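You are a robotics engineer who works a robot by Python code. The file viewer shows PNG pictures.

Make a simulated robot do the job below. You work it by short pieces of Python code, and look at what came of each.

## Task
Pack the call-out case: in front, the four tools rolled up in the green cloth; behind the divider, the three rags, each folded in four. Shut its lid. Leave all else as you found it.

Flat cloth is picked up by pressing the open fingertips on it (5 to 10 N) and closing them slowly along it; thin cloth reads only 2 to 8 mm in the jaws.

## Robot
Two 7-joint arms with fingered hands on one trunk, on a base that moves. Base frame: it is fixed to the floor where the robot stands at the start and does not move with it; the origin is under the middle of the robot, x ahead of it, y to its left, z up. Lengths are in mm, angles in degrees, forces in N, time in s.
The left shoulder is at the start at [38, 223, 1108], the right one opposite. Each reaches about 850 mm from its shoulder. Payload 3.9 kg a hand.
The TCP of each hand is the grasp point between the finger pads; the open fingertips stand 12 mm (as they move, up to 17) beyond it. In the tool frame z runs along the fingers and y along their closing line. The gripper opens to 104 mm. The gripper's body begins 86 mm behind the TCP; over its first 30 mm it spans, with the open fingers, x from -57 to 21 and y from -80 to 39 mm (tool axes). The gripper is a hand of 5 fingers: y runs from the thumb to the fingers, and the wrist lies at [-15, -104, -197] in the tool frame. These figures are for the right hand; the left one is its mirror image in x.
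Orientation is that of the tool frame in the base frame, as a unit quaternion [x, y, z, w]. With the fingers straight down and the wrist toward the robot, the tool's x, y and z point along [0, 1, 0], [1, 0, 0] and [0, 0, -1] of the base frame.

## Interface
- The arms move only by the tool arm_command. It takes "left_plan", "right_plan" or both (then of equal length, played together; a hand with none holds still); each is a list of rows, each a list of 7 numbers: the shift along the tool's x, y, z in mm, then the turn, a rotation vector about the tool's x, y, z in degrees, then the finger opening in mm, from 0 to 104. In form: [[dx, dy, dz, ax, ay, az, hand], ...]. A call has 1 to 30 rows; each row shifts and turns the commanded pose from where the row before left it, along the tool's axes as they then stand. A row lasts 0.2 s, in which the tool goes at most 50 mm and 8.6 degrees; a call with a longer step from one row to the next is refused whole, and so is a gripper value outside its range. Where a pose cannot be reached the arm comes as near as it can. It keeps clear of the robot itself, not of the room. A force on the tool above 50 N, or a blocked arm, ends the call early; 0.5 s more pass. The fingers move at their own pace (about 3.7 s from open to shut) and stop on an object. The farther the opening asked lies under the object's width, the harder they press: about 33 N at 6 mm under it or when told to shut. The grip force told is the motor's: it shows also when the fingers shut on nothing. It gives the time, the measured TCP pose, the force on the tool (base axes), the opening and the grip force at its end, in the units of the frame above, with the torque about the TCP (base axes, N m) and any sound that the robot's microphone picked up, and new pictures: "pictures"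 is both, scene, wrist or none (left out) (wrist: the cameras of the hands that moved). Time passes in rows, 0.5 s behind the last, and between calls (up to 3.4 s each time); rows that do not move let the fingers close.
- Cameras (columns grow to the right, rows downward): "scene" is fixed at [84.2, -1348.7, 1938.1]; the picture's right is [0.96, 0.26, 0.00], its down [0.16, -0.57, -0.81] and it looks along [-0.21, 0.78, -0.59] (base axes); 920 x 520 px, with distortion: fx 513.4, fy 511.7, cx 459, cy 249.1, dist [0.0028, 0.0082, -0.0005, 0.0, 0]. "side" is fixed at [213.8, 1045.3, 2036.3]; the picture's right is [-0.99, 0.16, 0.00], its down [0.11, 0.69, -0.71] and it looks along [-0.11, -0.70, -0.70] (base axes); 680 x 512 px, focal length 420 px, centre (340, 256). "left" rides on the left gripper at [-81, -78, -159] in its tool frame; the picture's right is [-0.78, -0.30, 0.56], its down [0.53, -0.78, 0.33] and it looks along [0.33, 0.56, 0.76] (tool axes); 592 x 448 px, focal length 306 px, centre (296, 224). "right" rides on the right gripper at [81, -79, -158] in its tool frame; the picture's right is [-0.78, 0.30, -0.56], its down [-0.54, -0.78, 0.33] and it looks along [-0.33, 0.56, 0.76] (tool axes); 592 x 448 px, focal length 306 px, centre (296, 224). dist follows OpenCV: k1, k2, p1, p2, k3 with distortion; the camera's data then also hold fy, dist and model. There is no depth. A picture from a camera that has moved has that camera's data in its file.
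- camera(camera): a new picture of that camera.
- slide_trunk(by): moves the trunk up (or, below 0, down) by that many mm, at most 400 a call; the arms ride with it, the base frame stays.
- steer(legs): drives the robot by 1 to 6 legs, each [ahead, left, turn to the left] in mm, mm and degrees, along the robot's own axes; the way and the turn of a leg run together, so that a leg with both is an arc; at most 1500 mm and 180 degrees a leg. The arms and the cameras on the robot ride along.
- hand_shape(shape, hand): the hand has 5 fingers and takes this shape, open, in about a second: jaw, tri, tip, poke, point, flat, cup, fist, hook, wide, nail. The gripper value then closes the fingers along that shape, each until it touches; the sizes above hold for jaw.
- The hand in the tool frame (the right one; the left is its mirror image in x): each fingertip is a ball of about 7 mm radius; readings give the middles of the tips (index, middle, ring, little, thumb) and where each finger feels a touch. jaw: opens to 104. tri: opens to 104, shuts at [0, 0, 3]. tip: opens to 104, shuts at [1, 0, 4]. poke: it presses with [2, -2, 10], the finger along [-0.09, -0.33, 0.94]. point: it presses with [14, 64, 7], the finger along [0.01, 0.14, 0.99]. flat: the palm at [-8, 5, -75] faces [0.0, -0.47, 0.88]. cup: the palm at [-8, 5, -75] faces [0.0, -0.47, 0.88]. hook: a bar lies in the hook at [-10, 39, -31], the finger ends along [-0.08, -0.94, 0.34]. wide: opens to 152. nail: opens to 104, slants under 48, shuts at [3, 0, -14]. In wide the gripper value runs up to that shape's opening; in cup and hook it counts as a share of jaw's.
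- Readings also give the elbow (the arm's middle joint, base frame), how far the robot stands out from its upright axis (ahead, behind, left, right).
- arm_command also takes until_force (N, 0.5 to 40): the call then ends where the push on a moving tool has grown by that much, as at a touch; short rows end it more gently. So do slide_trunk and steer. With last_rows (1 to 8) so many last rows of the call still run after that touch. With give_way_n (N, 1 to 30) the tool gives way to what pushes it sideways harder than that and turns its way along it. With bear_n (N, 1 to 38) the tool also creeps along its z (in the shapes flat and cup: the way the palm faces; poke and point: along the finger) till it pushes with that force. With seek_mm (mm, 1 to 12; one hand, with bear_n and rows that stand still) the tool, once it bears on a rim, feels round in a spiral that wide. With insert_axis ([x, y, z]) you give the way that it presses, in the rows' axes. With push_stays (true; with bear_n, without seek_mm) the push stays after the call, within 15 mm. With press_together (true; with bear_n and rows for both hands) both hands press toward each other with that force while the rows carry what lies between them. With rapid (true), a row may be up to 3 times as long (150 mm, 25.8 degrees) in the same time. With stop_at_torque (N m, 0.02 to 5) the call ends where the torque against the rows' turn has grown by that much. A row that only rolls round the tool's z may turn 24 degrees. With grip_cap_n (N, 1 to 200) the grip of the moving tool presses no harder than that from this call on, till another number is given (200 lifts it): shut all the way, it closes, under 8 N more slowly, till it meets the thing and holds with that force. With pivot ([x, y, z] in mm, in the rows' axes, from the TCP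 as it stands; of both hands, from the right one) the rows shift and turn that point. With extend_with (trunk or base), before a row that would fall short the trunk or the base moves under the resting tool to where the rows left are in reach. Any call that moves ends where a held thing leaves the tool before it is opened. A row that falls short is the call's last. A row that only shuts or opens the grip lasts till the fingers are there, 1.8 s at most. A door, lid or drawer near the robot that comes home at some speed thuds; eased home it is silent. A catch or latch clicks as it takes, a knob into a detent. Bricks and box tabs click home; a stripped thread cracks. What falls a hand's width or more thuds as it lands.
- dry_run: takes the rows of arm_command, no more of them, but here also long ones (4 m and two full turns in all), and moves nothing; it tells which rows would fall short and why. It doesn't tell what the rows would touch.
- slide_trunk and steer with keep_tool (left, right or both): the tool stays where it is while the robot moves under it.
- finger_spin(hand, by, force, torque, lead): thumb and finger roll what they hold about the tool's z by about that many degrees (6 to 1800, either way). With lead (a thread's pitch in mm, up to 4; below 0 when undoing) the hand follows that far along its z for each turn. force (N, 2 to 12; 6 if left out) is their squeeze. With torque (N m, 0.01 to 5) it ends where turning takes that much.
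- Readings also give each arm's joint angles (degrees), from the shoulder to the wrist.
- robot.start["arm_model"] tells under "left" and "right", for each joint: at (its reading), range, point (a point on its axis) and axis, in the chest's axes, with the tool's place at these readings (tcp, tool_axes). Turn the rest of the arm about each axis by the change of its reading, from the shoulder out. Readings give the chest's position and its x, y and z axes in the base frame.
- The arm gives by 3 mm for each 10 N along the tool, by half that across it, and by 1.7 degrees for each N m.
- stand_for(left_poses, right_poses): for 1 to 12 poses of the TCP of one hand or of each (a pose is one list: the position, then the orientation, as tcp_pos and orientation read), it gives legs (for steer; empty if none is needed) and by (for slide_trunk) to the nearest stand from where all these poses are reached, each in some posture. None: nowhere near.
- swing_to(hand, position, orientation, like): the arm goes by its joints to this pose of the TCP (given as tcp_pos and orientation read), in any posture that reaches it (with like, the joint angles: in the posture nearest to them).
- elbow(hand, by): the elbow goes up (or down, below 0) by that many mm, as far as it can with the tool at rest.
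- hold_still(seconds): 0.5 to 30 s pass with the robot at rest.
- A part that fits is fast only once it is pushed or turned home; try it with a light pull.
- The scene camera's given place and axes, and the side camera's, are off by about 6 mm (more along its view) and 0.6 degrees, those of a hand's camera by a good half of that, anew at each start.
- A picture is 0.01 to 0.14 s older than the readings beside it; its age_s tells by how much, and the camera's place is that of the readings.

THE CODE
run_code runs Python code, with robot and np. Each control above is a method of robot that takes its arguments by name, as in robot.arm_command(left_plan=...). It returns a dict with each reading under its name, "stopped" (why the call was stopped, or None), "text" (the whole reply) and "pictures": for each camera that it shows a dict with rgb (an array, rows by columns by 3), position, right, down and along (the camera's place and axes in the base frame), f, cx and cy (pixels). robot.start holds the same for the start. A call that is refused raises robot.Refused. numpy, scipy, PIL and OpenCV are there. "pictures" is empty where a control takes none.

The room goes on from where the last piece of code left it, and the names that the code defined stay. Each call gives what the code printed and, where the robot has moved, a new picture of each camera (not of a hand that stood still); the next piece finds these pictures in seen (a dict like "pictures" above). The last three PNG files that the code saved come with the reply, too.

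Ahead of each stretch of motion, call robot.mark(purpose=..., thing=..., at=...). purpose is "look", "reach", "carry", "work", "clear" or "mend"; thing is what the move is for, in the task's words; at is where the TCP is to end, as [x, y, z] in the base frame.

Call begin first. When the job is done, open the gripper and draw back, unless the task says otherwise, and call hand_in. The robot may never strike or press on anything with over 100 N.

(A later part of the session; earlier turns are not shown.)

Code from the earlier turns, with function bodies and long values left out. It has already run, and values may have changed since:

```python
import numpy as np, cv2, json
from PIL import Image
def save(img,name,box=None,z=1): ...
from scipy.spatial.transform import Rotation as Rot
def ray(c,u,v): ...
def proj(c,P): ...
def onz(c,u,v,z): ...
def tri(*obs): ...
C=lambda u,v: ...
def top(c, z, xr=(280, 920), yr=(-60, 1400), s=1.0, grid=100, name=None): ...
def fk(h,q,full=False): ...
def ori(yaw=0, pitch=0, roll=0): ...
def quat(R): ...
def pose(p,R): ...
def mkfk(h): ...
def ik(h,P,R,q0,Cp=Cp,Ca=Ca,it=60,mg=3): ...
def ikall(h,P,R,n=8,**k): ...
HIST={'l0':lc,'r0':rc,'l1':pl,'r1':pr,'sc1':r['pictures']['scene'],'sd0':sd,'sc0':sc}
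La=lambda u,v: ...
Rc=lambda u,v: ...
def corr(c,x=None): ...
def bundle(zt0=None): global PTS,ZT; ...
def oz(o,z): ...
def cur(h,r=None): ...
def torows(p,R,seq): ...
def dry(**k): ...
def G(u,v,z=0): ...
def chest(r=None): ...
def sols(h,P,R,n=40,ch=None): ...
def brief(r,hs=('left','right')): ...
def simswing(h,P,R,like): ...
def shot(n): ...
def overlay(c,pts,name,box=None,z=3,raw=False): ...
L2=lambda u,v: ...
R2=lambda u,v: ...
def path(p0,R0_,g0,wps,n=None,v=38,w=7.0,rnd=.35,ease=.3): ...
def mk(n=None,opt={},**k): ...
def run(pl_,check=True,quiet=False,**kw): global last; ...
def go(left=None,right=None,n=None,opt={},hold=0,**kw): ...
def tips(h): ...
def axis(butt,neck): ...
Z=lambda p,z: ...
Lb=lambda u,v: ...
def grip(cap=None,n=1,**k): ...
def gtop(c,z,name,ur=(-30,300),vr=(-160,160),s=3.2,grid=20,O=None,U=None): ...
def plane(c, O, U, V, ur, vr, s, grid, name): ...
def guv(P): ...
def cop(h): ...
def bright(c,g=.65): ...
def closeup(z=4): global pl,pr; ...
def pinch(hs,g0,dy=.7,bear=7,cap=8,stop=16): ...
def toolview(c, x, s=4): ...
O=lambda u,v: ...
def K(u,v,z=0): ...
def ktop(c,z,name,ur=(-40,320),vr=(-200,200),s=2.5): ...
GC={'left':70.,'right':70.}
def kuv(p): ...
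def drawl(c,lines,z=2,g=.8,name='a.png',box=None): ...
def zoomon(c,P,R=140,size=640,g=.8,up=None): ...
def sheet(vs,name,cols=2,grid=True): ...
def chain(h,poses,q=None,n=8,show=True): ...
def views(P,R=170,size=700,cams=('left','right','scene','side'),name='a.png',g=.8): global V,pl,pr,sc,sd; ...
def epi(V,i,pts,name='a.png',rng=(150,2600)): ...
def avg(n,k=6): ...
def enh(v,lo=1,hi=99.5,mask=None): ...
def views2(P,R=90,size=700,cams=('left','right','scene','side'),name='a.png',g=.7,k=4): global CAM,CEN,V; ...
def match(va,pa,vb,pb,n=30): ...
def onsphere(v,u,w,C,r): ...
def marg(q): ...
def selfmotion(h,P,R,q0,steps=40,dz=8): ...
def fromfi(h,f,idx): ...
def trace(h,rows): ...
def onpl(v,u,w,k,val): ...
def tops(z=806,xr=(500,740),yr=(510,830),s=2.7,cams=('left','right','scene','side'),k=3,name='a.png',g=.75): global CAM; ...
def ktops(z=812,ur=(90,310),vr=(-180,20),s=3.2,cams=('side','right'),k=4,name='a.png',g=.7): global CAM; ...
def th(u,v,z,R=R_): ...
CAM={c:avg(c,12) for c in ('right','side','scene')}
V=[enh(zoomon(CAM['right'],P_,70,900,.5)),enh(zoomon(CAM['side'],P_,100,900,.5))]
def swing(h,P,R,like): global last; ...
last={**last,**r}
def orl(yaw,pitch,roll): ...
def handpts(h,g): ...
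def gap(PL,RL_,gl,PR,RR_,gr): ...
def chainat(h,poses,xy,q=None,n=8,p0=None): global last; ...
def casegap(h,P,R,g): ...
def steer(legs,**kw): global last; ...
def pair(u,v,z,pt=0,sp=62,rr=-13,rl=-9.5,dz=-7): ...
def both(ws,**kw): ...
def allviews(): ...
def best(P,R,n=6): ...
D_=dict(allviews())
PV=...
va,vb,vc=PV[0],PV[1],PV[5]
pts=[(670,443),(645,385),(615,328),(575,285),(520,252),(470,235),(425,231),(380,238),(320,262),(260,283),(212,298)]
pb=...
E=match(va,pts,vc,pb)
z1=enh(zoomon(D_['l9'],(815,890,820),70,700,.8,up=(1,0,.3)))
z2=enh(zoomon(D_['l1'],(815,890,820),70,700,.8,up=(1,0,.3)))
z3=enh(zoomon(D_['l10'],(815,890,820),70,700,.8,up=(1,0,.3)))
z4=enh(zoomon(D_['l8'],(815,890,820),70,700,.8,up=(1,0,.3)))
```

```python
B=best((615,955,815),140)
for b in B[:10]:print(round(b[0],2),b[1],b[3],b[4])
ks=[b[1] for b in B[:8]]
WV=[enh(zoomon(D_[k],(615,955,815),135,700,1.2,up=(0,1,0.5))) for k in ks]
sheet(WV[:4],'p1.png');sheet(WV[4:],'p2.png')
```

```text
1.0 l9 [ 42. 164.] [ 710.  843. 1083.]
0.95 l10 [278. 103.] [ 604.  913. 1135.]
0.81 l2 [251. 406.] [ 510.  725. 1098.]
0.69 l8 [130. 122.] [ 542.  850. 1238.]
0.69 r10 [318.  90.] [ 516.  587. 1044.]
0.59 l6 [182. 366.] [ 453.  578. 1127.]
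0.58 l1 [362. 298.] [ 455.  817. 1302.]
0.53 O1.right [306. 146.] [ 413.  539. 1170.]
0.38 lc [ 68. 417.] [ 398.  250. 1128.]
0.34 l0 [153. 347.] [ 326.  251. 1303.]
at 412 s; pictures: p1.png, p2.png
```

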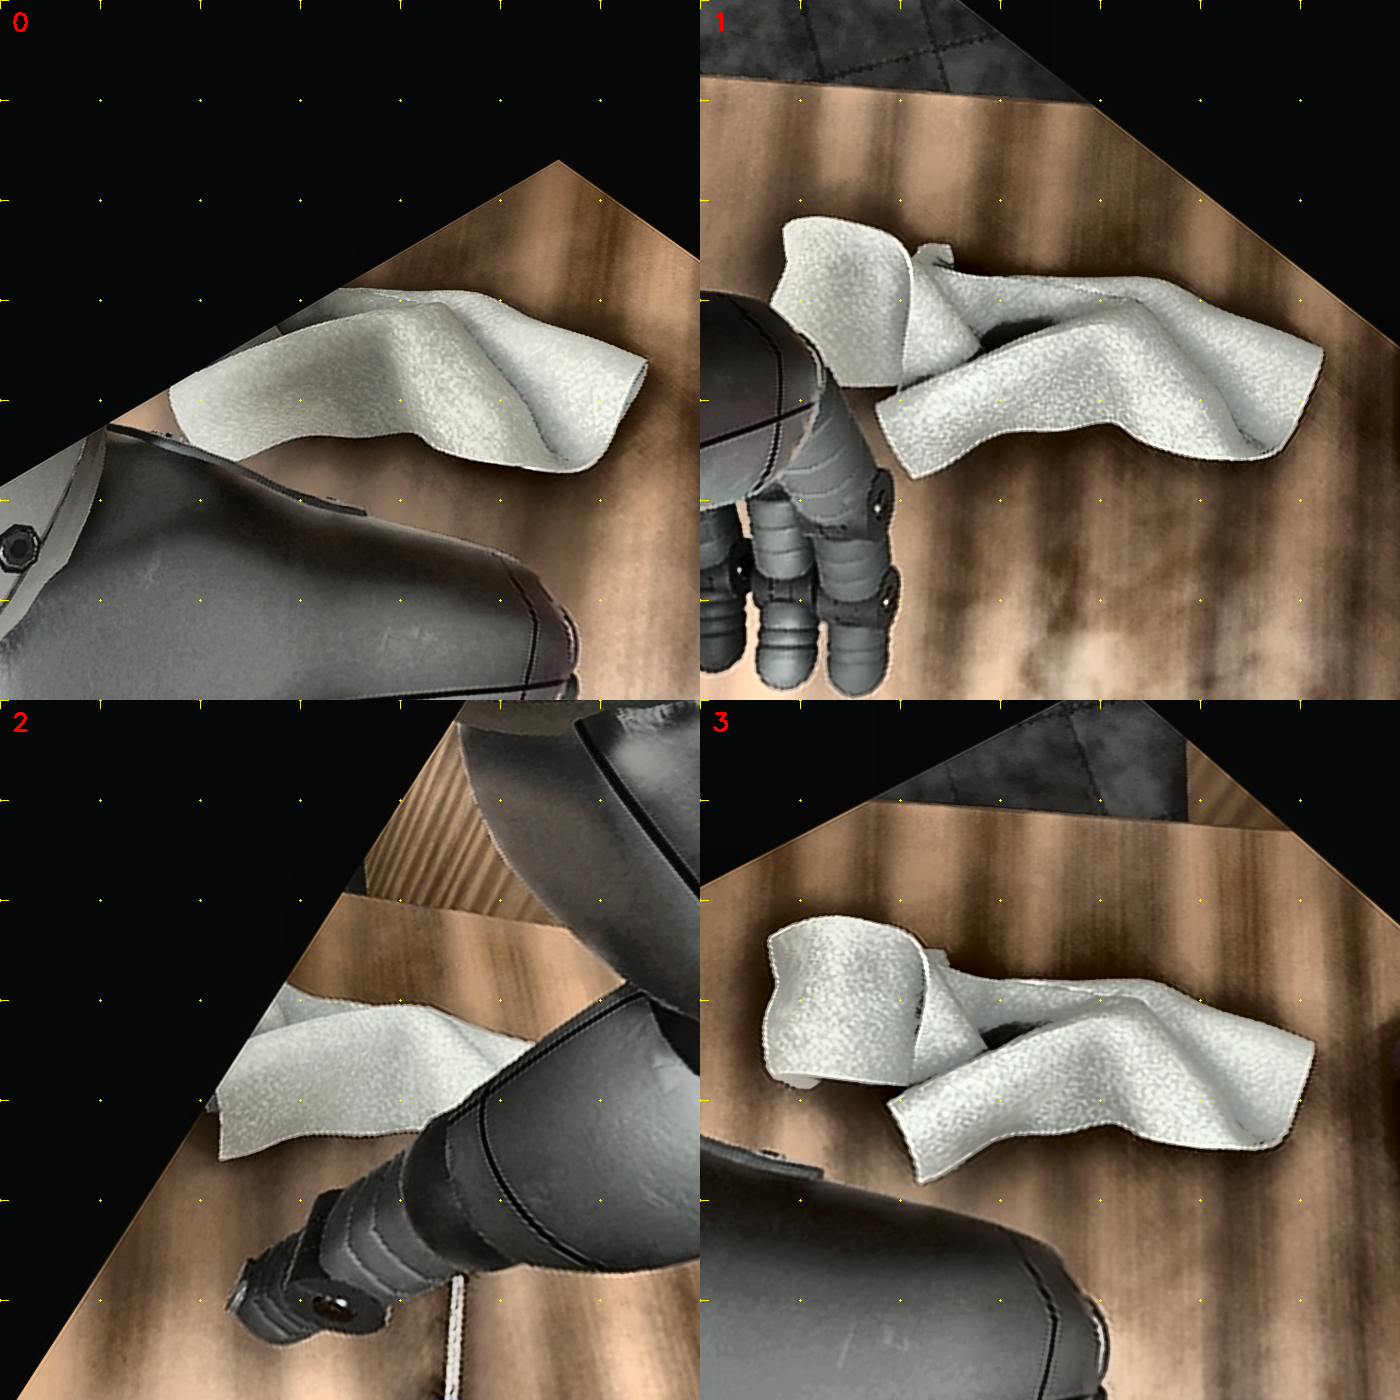

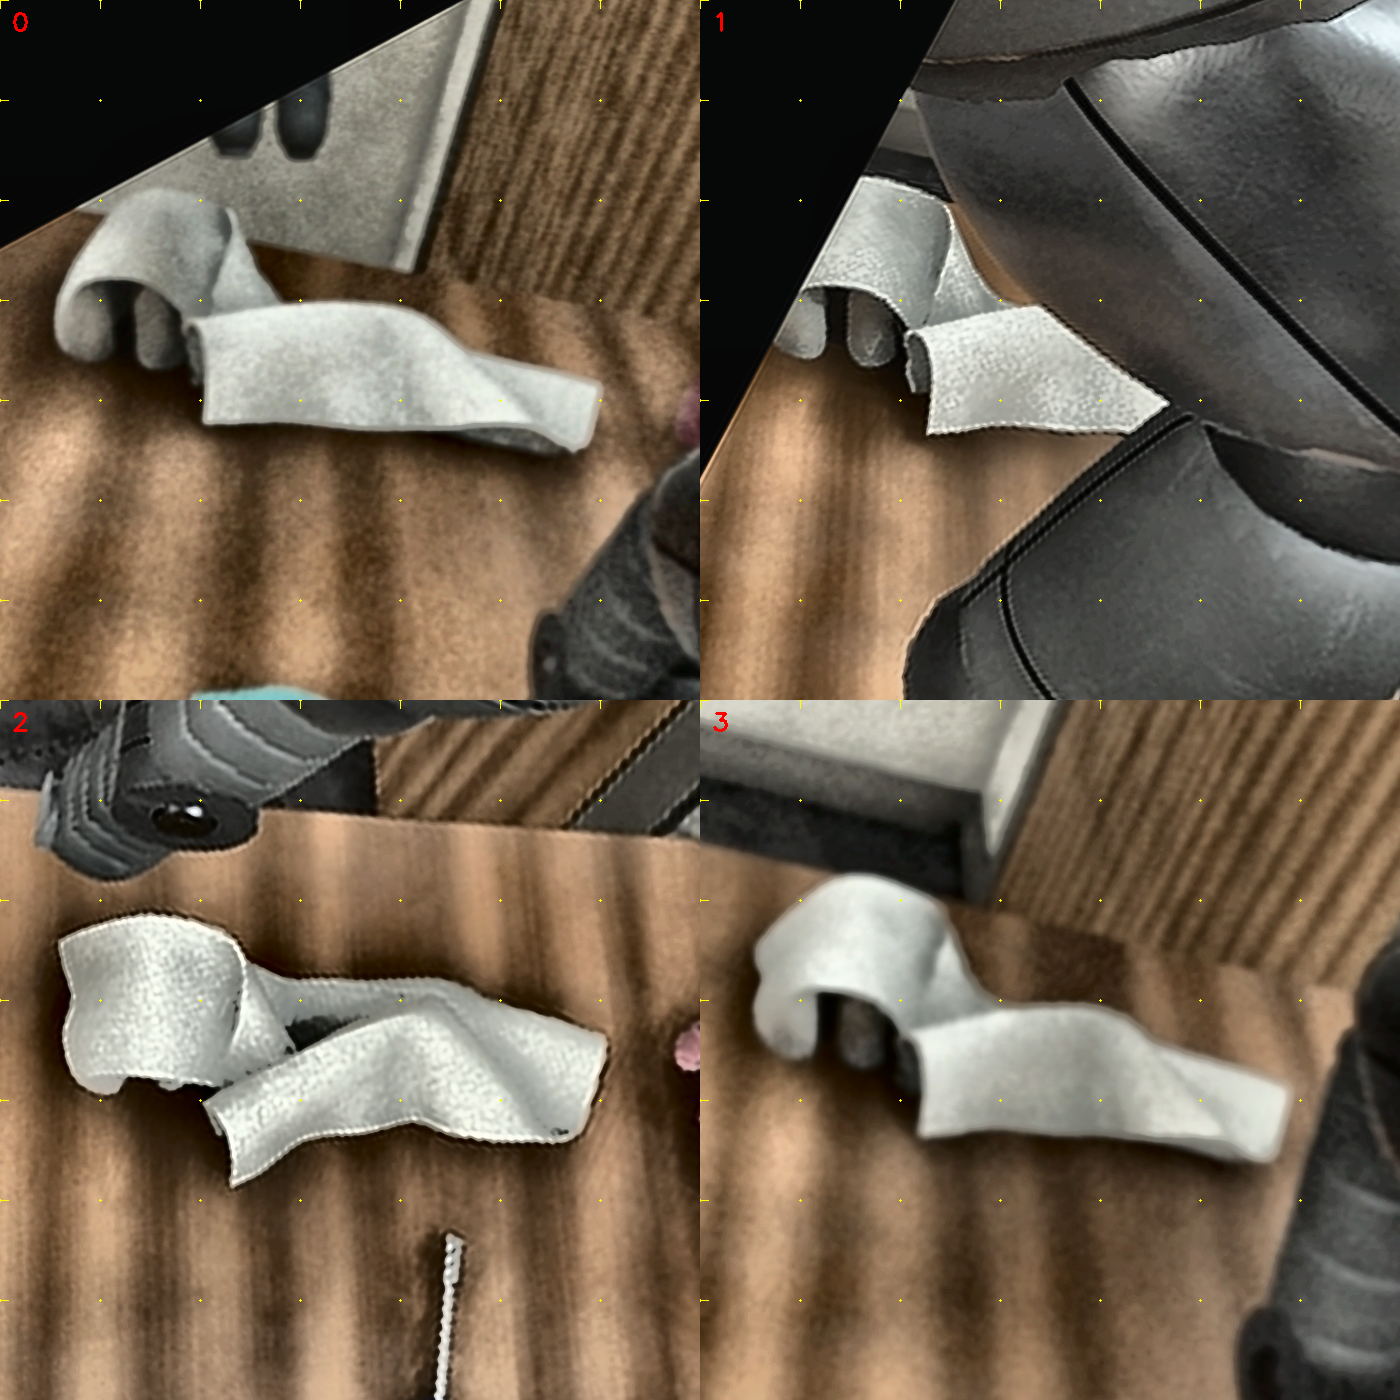

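```python
c=corr(avg('side',3));cs=corr(HIST['teal_in4']['scene'])
print('left leg foot',np.round(onz(cs,633.5,294,0)))
for uv in [(278,440),(392,440),(335,492),(300,480),(375,475)]:print(uv,[round(float(np.linalg.norm(onz(c,*uv,z)[:2]-np.array(last['robot x, y, heading'][:2])))) for z in (50,150,250)])
print(robot.start['stands out'] if 'stands out' in robot.start else None)
for xy in [(240,755),(225,775)]:
    print(xy)
    chainat('right',[((740,770,930),ori(10,0,0)),((803,756,816),ori(-35,.5,0)),((790,690,860),ori(-10,10,50))],xy)
    chainat('left',[((760,930,960),ori(-20,5,0)),((826,883,816),ori(20,1,0)),((826,883,816),ori(50,1,0))],xy)
```

```text
left leg foot [ 469. 1035.    0.]
(278, 440) [268, 263, 265]
(392, 440) [269, 266, 268]
(335, 492) [260, 288, 316]
(300, 480) [261, 282, 305]
(375, 475) [262, 281, 302]
[590.0, 400.0, 590.0, 420.0]
(240, 755)
right [740. 770. 930.] q [50.0, 8.0, -61.0, 92.0, 20.0, -85.0, 49.0] err 0.0 elbow [ 492.  486. 1044.] wrist [ 640.  737. 1127.]
right [803. 756. 816.] q [49.0, -11.0, -60.0, 49.0, -1.0, -82.0, 85.0] err 0.1 elbow [ 490.  596. 1044.] wrist [ 707.  805. 1012.]
right [790. 690. 860.] q [33.0, 29.0, -56.0, 83.0, 24.0, -18.0, 76.0] err 0.1 elbow [ 398.  379. 1004.] wrist [641. 553. 955.]
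left [760. 930. 960.] q [70.0, 57.0, -82.0, 110.0, 46.0, -53.0, 49.0] err 0.1 elbow [ 473. 1229. 1179.] wrist [ 651.  986. 1147.]
left [826. 883. 816.] q [58.0, 27.0, -82.0, 76.0, 25.0, -70.0, 86.0] err 0.0 elbow [ 537. 1089. 1088.] wrist [ 719.  860. 1011.]
left [826. 883. 816.] q [58.0, 16.0, -77.0, 64.0, 24.0, -88.0, 106.0] err 0.3 elbow [ 548. 1030. 1078.] wrist [ 745.  810. 1011.]
(225, 775)
right [740. 770. 930.] q [51.0, 10.0, -60.0, 91.0, 22.0, -82.0, 47.0] err 0.0 elbow [ 478.  493. 1048.] wrist [ 640.  737. 1127.]
right [803. 756. 816.] q [51.0, -10.0, -59.0, 47.0, -0.0, -80.0, 83.0] err 0.1 elbow [ 480.  607. 1049.] wrist [ 707.  805. 1012.]
right [790. 690. 860.] q [36.0, 30.0, -58.0, 80.0, 33.0, -15.0, 69.0] err 0.2 elbow [ 391.  392. 1015.] wrist [641. 553. 955.]
left [760. 930. 960.] q [71.0, 53.0, -83.0, 107.0, 46.0, -54.0, 49.0] err 0.1 elbow [ 476. 1232. 1176.] wrist [ 651.  986. 1147.]
left [826. 883. 816.] q [60.0, 22.0, -83.0, 70.0, 25.0, -69.0, 85.0] err 0.0 elbow [ 531. 1085. 1090.] wrist [ 719.  860. 1011.]
left [826. 883. 816.] q [60.0, 11.0, -78.0, 56.0, 24.0, -86.0, 105.0] err 0.3 elbow [ 540. 1021. 1084.] wrist [ 745.  810. 1011.]
at 412 s; pictures: none, as the robot has not moved
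```

```python
robot.mark(purpose='reach',thing='pink rag',at=[640,775,967])
r=steer([[-42,177,0],[30,153,0],[109,199,0]])
print(r['stopped'])
views2((815,830,815),R=140,size=640,k=4,cams=('left','right'))
HIST['pk_a']=dict(CAM)
```

```text
t 416.7 stopped None
left [739.3 908.5 969.7] z [0.01, -0.09, -1.0] y [0.18, -0.98, 0.09] F [-0.1, -0.8, 0.0] w 44.8 gf 0.1 q [70.0, 52.0, -76.0, 89.0, 109.0, -57.0, -50.0]
right [638.6 769.5 967.6] z [0.13, 0.05, -0.99] y [0.34, 0.94, 0.09] F [-0.4, 0.2, -0.2] w 42.4 gf 0.0 q [54.0, 26.0, -64.0, 111.0, 57.0, -66.0, -2.0]
   right joints allow a turn about the tool's z of [90.0, -180.0]
[235.7, 752.6, -4.1] [208.8, 759.4, 1245.4]
None
at 417 s; pictures: scene, right, left, side, a.png
```

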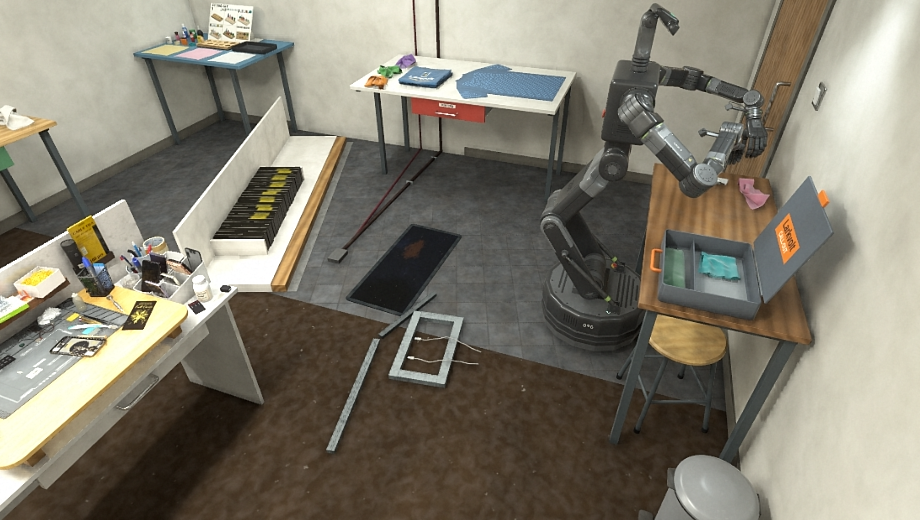

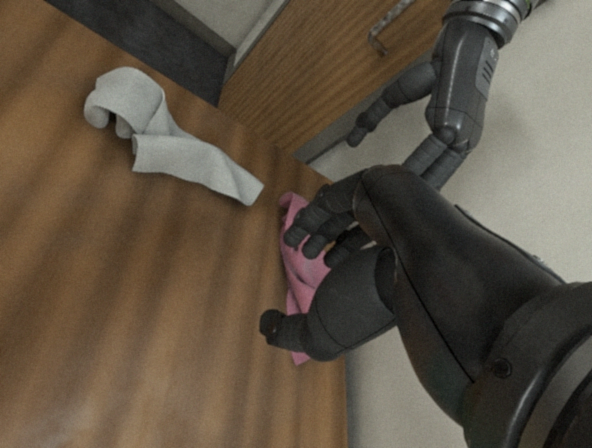

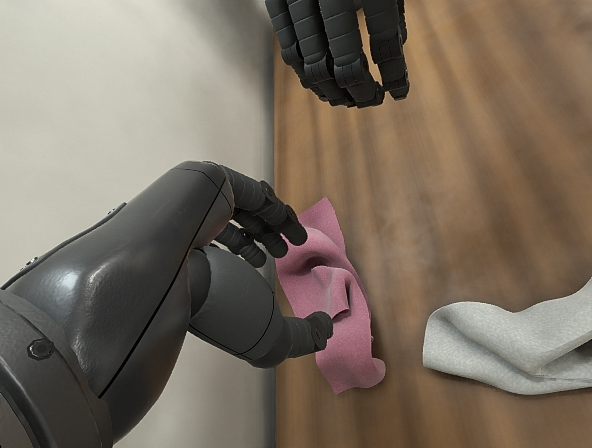

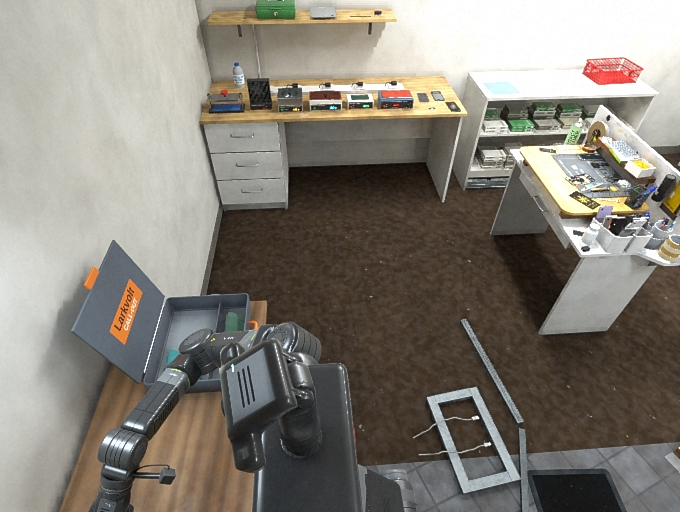

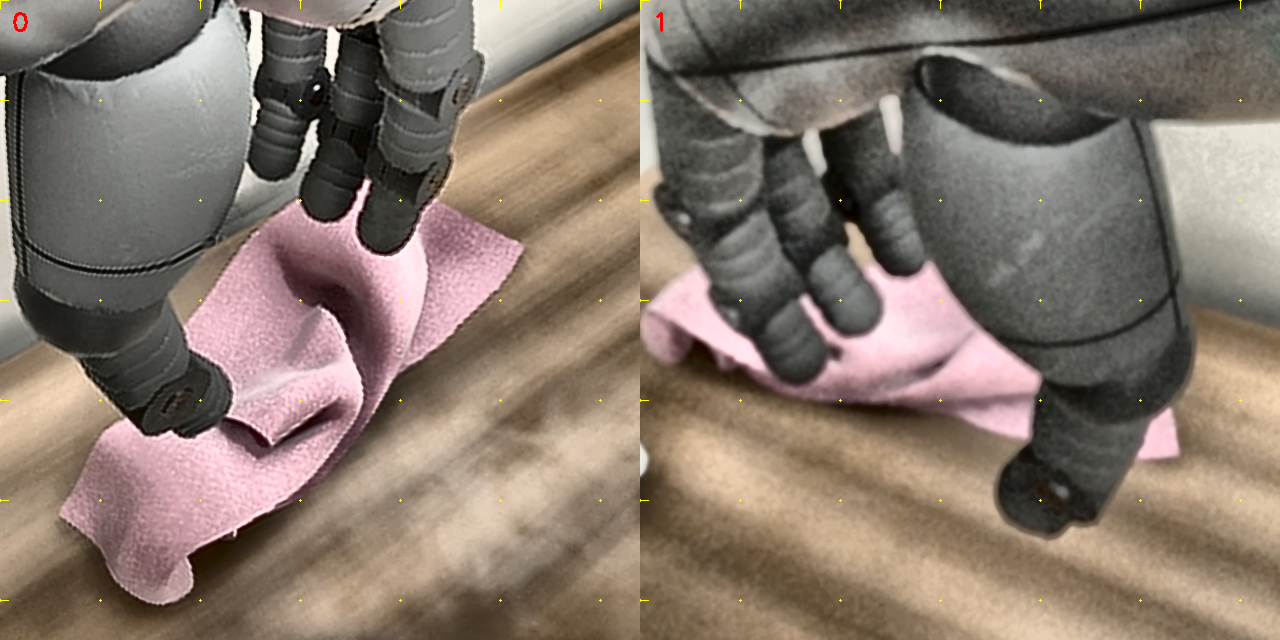

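```python
ims=[top(corr(bright(c,.8)),804,xr=(740,900),yr=(690,1000),s=4,grid=20) for c in (D_['l9'],HIST['pk_a']['left'])]
Image.fromarray(np.vstack(ims)).save('a.png')
print(tri((PV[0],670,443),(V[0],523,244)),tri((V[1],539,456),(V[0],523,244)))
print(onz(V[0],60,515,803))
```

```text
(array([783.3, 728.9, 814.1]), [0.7, 0.7]) (array([785. , 724.2, 805. ]), [3.1, 3.1])
[820.1 962.7 803. ]
at 417 s; pictures: a.png
```

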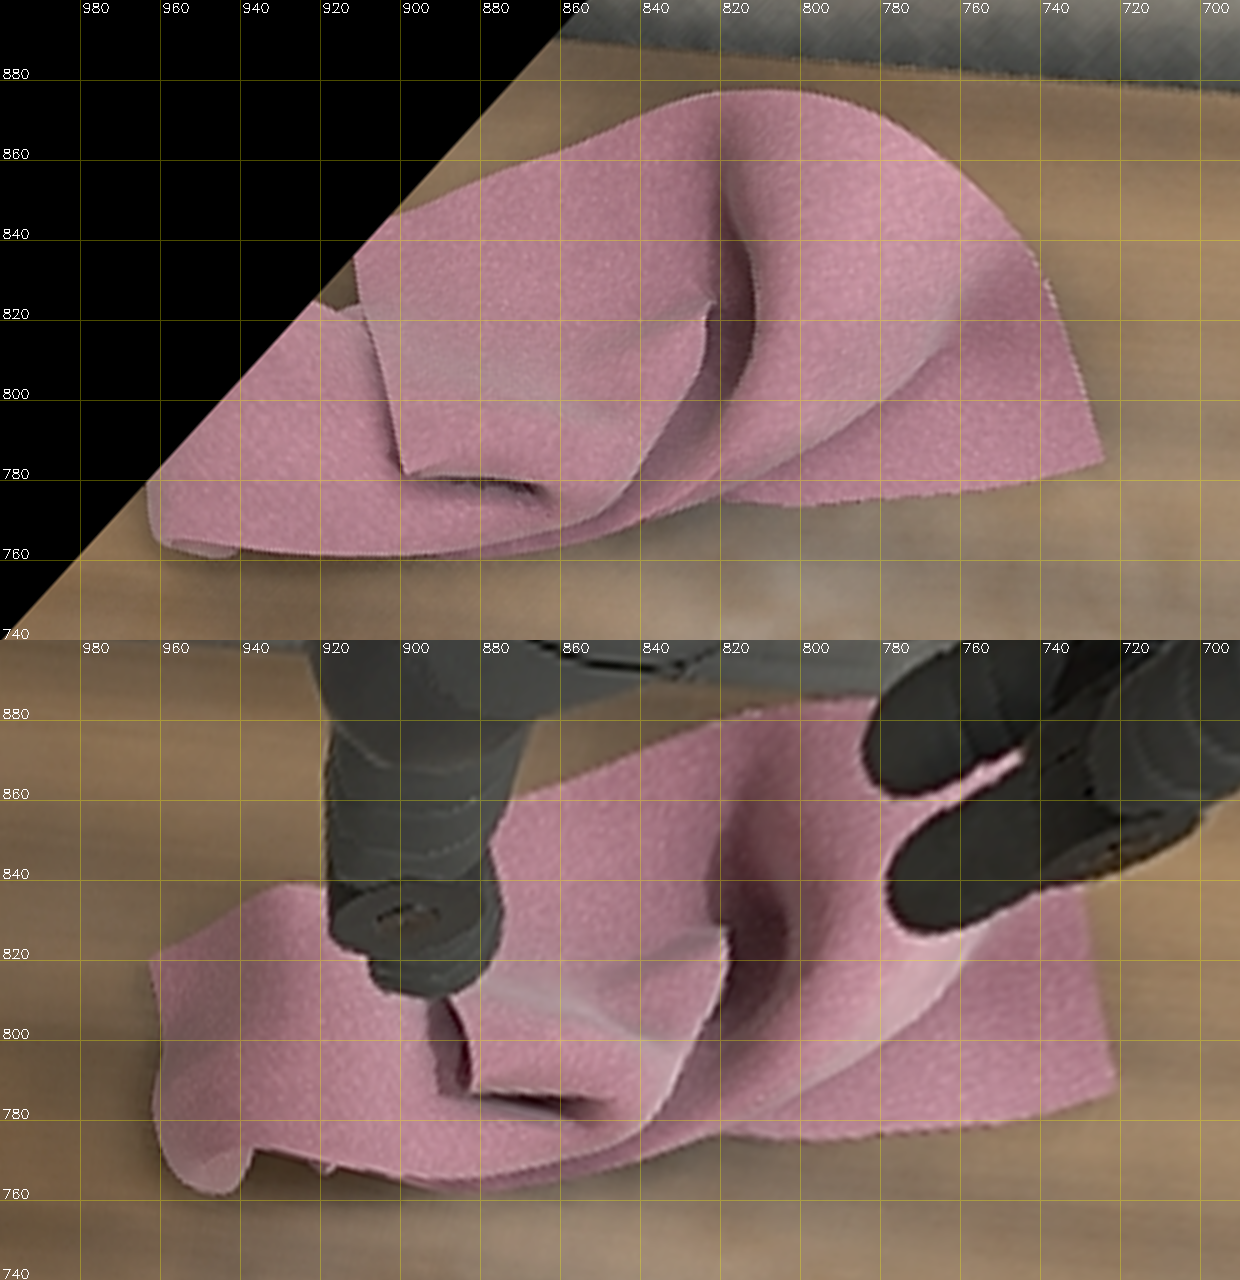

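```python
Rk=ori(-45,.5,0);Pk=np.array([801,758,816.])
WR=[((720,750,930),ori(5,3,0),40,10),(Pk+[-6,2,45],ori(-43,1,0),38,7),(Pk+[0,0,12],Rk,38,2.5)]
WL=[((735,1000,985),ori(-35,8,0),40,8),((740,1030,975),ori(0,10,0),36,11.5)]
chain('right',[w[:2] for w in WR]);chain('left',[w[:2] for w in WL])
def pathgap(pl_):
    S={}
    for h in ('left','right'):
        p,R=cur(h);S[h]=[]
        for row in pl_.get(h,[[0]*6+[GC[h]]]*len(next(iter(pl_.values())))):
            p=p+R@np.array(row[:3]);R=R@Rot.from_rotvec(row[3:6],degrees=True).as_matrix();S[h].append((p,R,row[6]))
    g=[gap(*a,*b) for a,b in zip(S['left'],S['right'])];i=int(np.argmin([x[0] for x in g]));return i,len(g),g[i]
pl_=mk(None,{},left=WL,right=WR);print(pathgap(pl_))
robot.mark(purpose='reach',thing='corner of the pink rag',at=Pk.tolist())
r=run(pl_)
print(np.round(tips('right')))
views2((800,760,810),R=75,size=640,k=4,cams=('left','right'))
```

```text
right [720. 750. 930.] q [47.0, 11.0, -60.0, 99.0, 14.0, -88.0, 54.0] err 0.0 elbow [ 470.  471. 1029.] wrist [ 607.  725. 1121.]
right [795. 760. 861.] q [52.0, -14.0, -56.0, 51.0, -4.0, -92.0, 88.0] err 0.1 elbow [ 490.  610. 1058.] wrist [ 706.  823. 1056.]
right [801. 758. 828.] q [52.0, -17.0, -56.0, 40.0, -4.0, -86.0, 91.0] err 0.1 elbow [ 488.  625. 1063.] wrist [ 715.  822. 1024.]
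left [ 735. 1000.  985.] q [70.0, 72.0, -81.0, 109.0, 73.0, -38.0, 11.0] err 0.1 elbow [ 401. 1274. 1207.] wrist [ 636. 1087. 1166.]
left [ 740. 1030.  975.] q [64.0, 70.0, -77.0, 118.0, 34.0, -58.0, 67.0] err 0.0 elbow [ 403. 1270. 1191.] wrist [ 603. 1045. 1151.]
(0, 21, (np.float64(82.9), [-8.0, 41.0, -32.0], [-44.0, 40.0, -32.0]))
t 421.3 stopped None
left [ 740.3 1029.5  974.8] z [0.17, -0.0, -0.99] y [0.99, -0.0, 0.17] F [-0.3, -0.6, -0.3] w 37.6 gf 0.1 q [62.0, 70.0, -76.0, 118.0, 34.0, -59.0, 66.0]
right [801.4 757.9 827.7] z [0.01, -0.01, -1.0] y [0.71, -0.71, 0.01] F [-0.1, 0.4, -0.4] w 38.4 gf 0.0 q [58.0, -13.0, -74.0, 41.0, 14.0, -85.0, 98.0]
   right joints allow a turn about the tool's z of [10.0, -130.0]
   left joints allow a turn about the tool's z of [210.0, -120.0]
[[824. 744. 824.]
 [812. 731. 824.]
 [801. 718. 828.]
 [792. 708. 840.]
 [782. 777. 824.]]
at 421 s; pictures: scene, right, left, side, a.png
```

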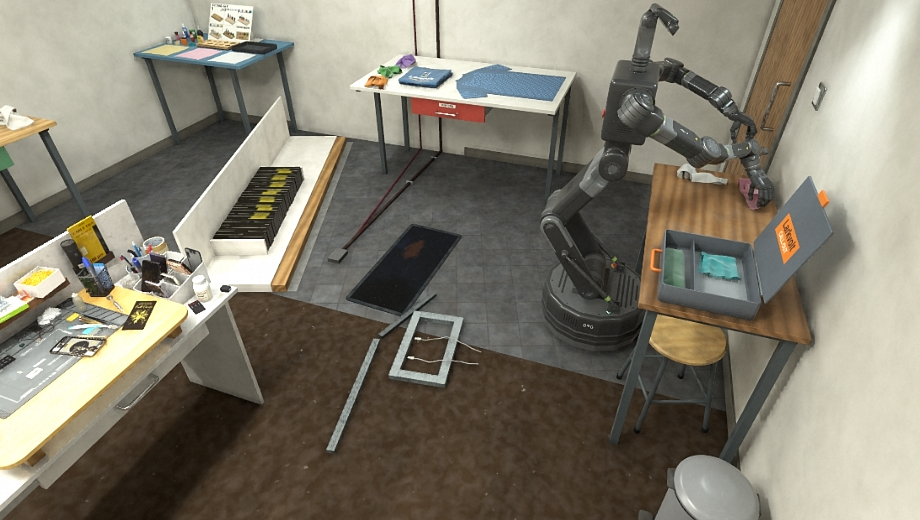

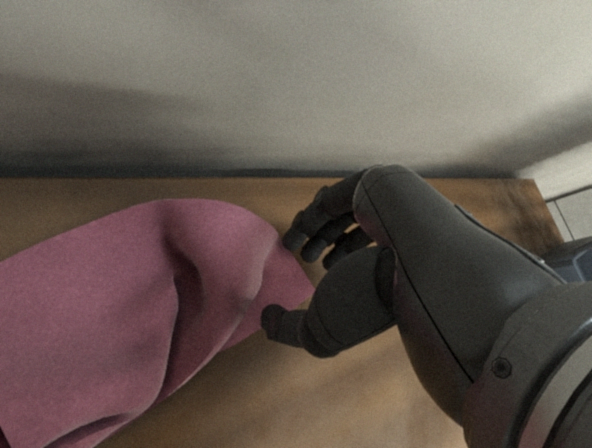

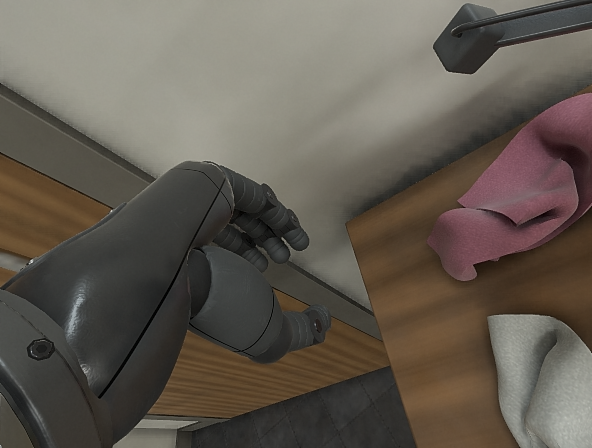

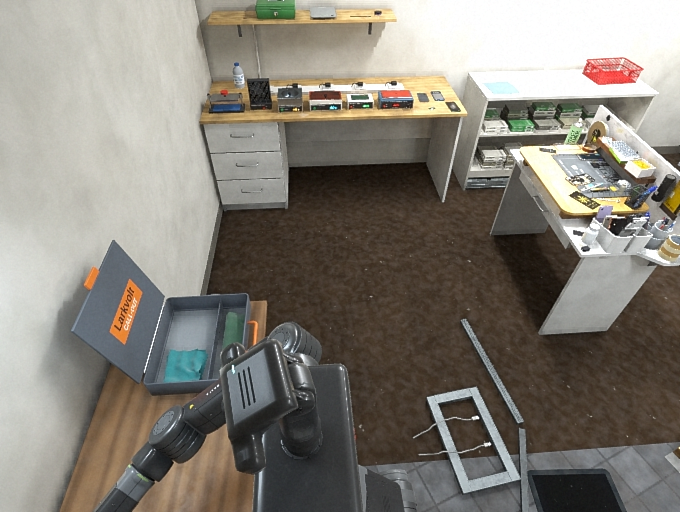

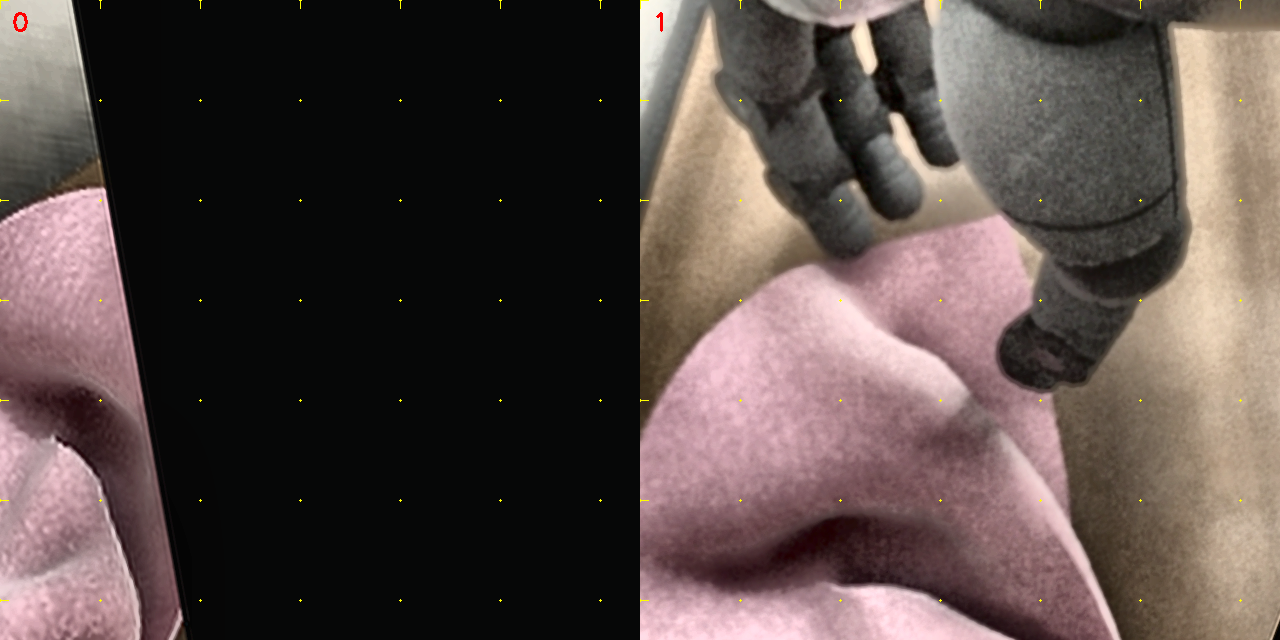

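```python
def topmark(c,z,xr,yr,pts,s=6,g=.7):
    im=top(corr(bright(c,g)),z,xr=xr,yr=yr,s=s,grid=20).copy()
    for p in pts:cv2.circle(im,(int((yr[1]-p[1])*s),int((xr[1]-p[0])*s)),int(3*s),(0,255,0),1)
    return im
Image.fromarray(topmark(CAM['right'],803,(750,890),(690,930),tips('right'),s=5)).save('a.png')
```

```text
at 421 s; pictures: a.png
```

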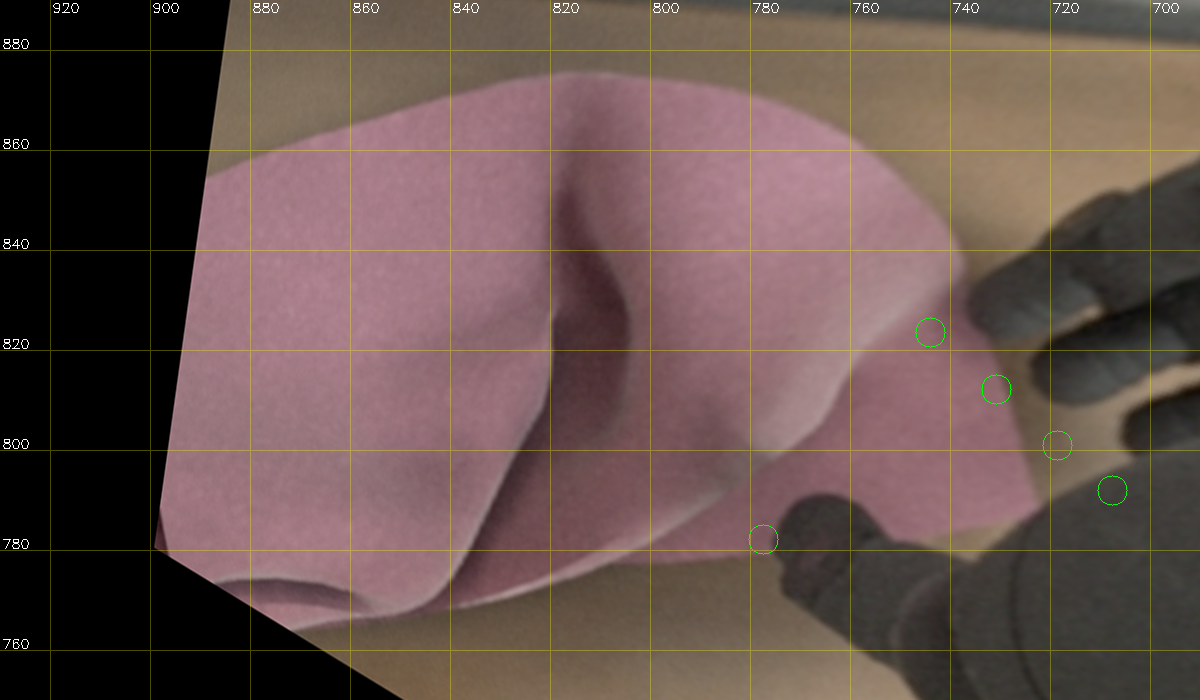

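```python
robot.mark(purpose='reach',thing='corner of the pink rag',at=[803,759,812])
r=go(right=[((803,759,815.5),Rk,38)],n=2,quiet=True)
pinch(['right'],38,dy=0.3,bear=6)
print(cur('right')[0])
views2((803,765,815),R=65,size=640,k=4,cams=('right','scene'))
```

```text
t 425.9 stopped None
right [804.1 758.8 811. ] z [0.01, 0.0, -1.0] y [0.71, -0.71, 0.0] F [0.2, 0.1, 4.2] w 12.0 gf 8.2 q [59.0, -15.0, -77.0, 35.0, 17.0, -80.0, 100.0]
   right joints allow a turn about the tool's z of [0.0, -120.0]
   right_touch [[10.2, 11.0, 11.6], None, None, None, None]
   left_mean force [-0.23, -0.59, -0.32]
   right_mean force [0.17, -0.17, 4.7]
right [[5.5, 11.7, 2.8], [-11.5, 12.2, 3.0], [-27.6, 8.0, 0.5], [-42.9, 9.5, -12.3], [0.8, -6.8, 1.0]]
[804.1 758.8 811. ]
at 426 s; pictures: scene, right, side, a.png
```

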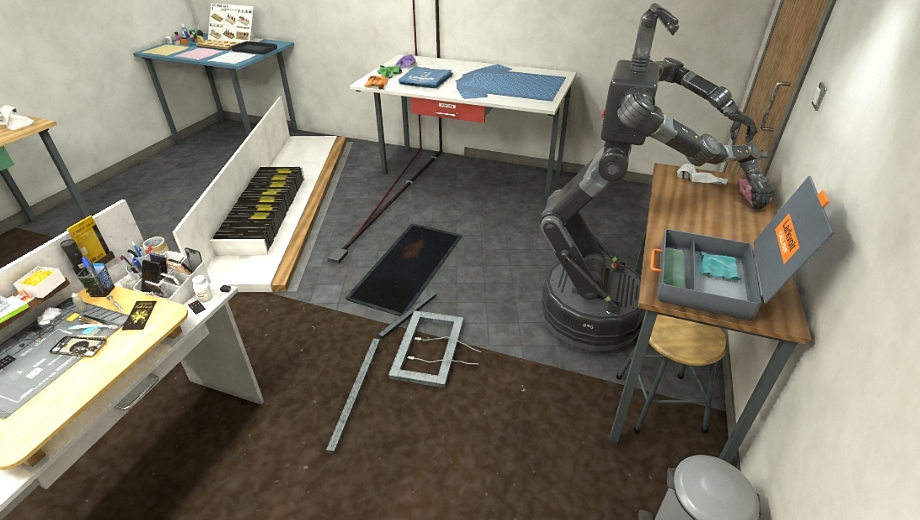

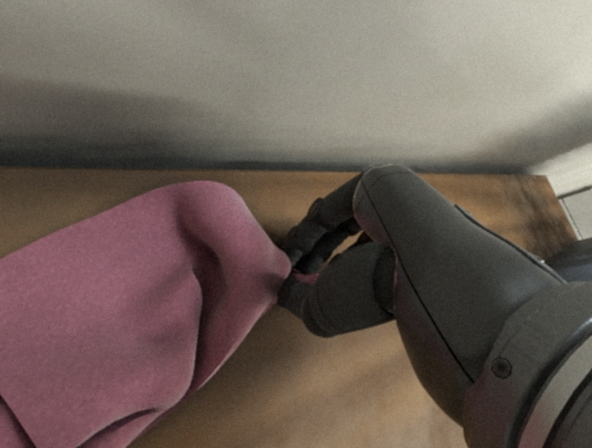

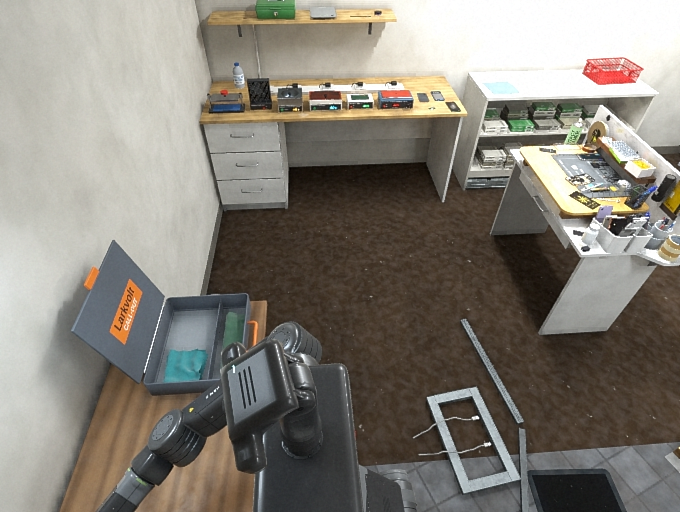

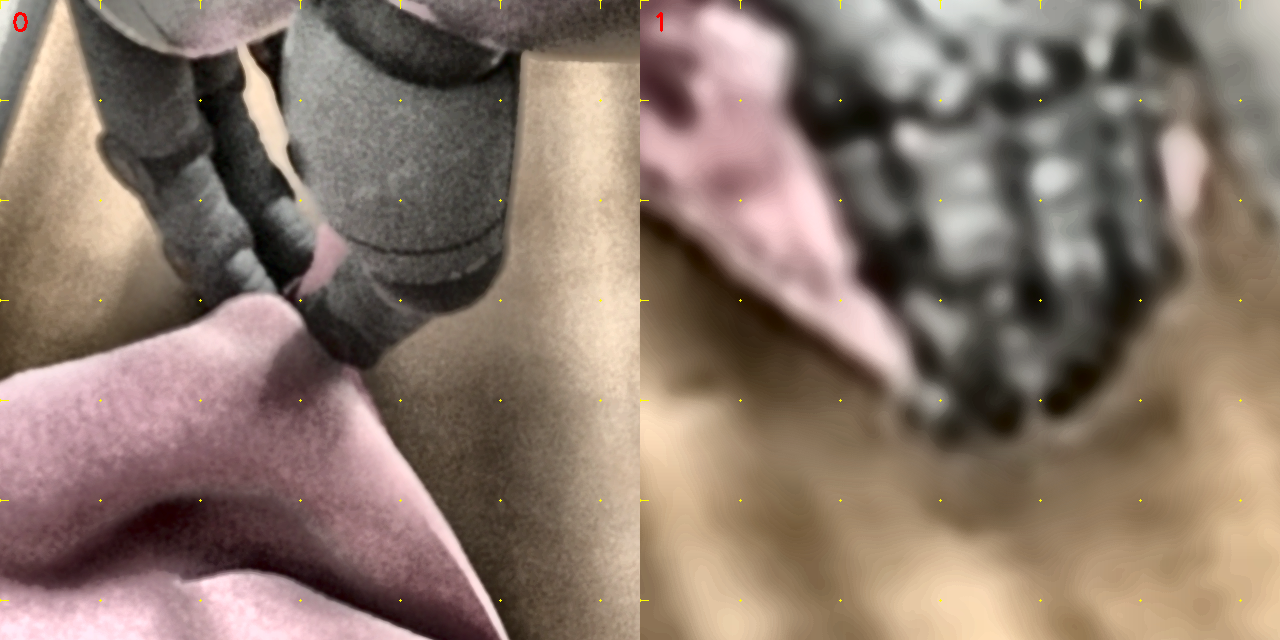

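```python
PR_=np.array([800,700,856.]);RR_=ori(-12,8,38)
for yaw in (20,35,50):print(yaw,gap((826,883,816),ori(yaw,1,0),34,PR_,RR_,0))
WR=[((803,756,835),ori(-42,2,4),0,2.5),(PR_,RR_,0,7)]
WL=[((770,1000,960),ori(5,8,0),34,4),((805,925,900),ori(20,4,0),34,5.5)]
chain('right',[w[:2] for w in WR])
pl_=mk(None,{},left=WL,right=WR);print(pathgap(pl_))
robot.mark(purpose='reach',thing='second corner of the pink rag',at=[826,883,816])
r=run(pl_,grip_cap_n=10)
views2((820,830,820),R=130,size=700,k=4,cams=('left','right'))
```

```text
20 (np.float64(87.4), [-81.0, -79.0, -158.0], [81.0, -79.0, -158.0])
35 (np.float64(85.8), [15.0, -104.0, -197.0], [81.0, -79.0, -158.0])
50 (np.float64(68.8), [15.0, -104.0, -197.0], [81.0, -79.0, -158.0])
right [803. 756. 835.] q [58.0, -8.0, -78.0, 50.0, 16.0, -84.0, 102.0] err 0.1 elbow [ 510.  580. 1080.] wrist [ 701.  809. 1027.]
right [800. 700. 856.] q [49.0, 28.0, -76.0, 83.0, 12.0, -32.0, 100.0] err 0.0 elbow [ 448.  381. 1054.] wrist [651. 595. 986.]
(7, 11, (np.float64(73.1), [-81.0, -79.0, -158.0], [81.0, -79.0, -158.0]))
t 428.8 stopped None
left [804.6 924.5 899.9] z [0.07, 0.03, -1.0] y [0.94, 0.34, 0.07] F [-0.4, -0.5, -0.1] w 35.2 gf 0.0 q [62.0, 38.0, -78.0, 94.0, 26.0, -80.0, 84.0]
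right [798.6 699.4 854.4] z [0.23, 0.58, -0.78] y [0.97, -0.21, 0.13] F [-0.4, 0.3, -0.4] w 9.2 gf 10.0 q [52.0, 29.0, -81.0, 84.0, 10.0, -33.0, 106.0]
   right joints allow a turn about the tool's z of [140.0, -110.0]
   left joints allow a turn about the tool's z of [150.0, -120.0]
at 429 s; pictures: scene, right, left, side, a.png
```

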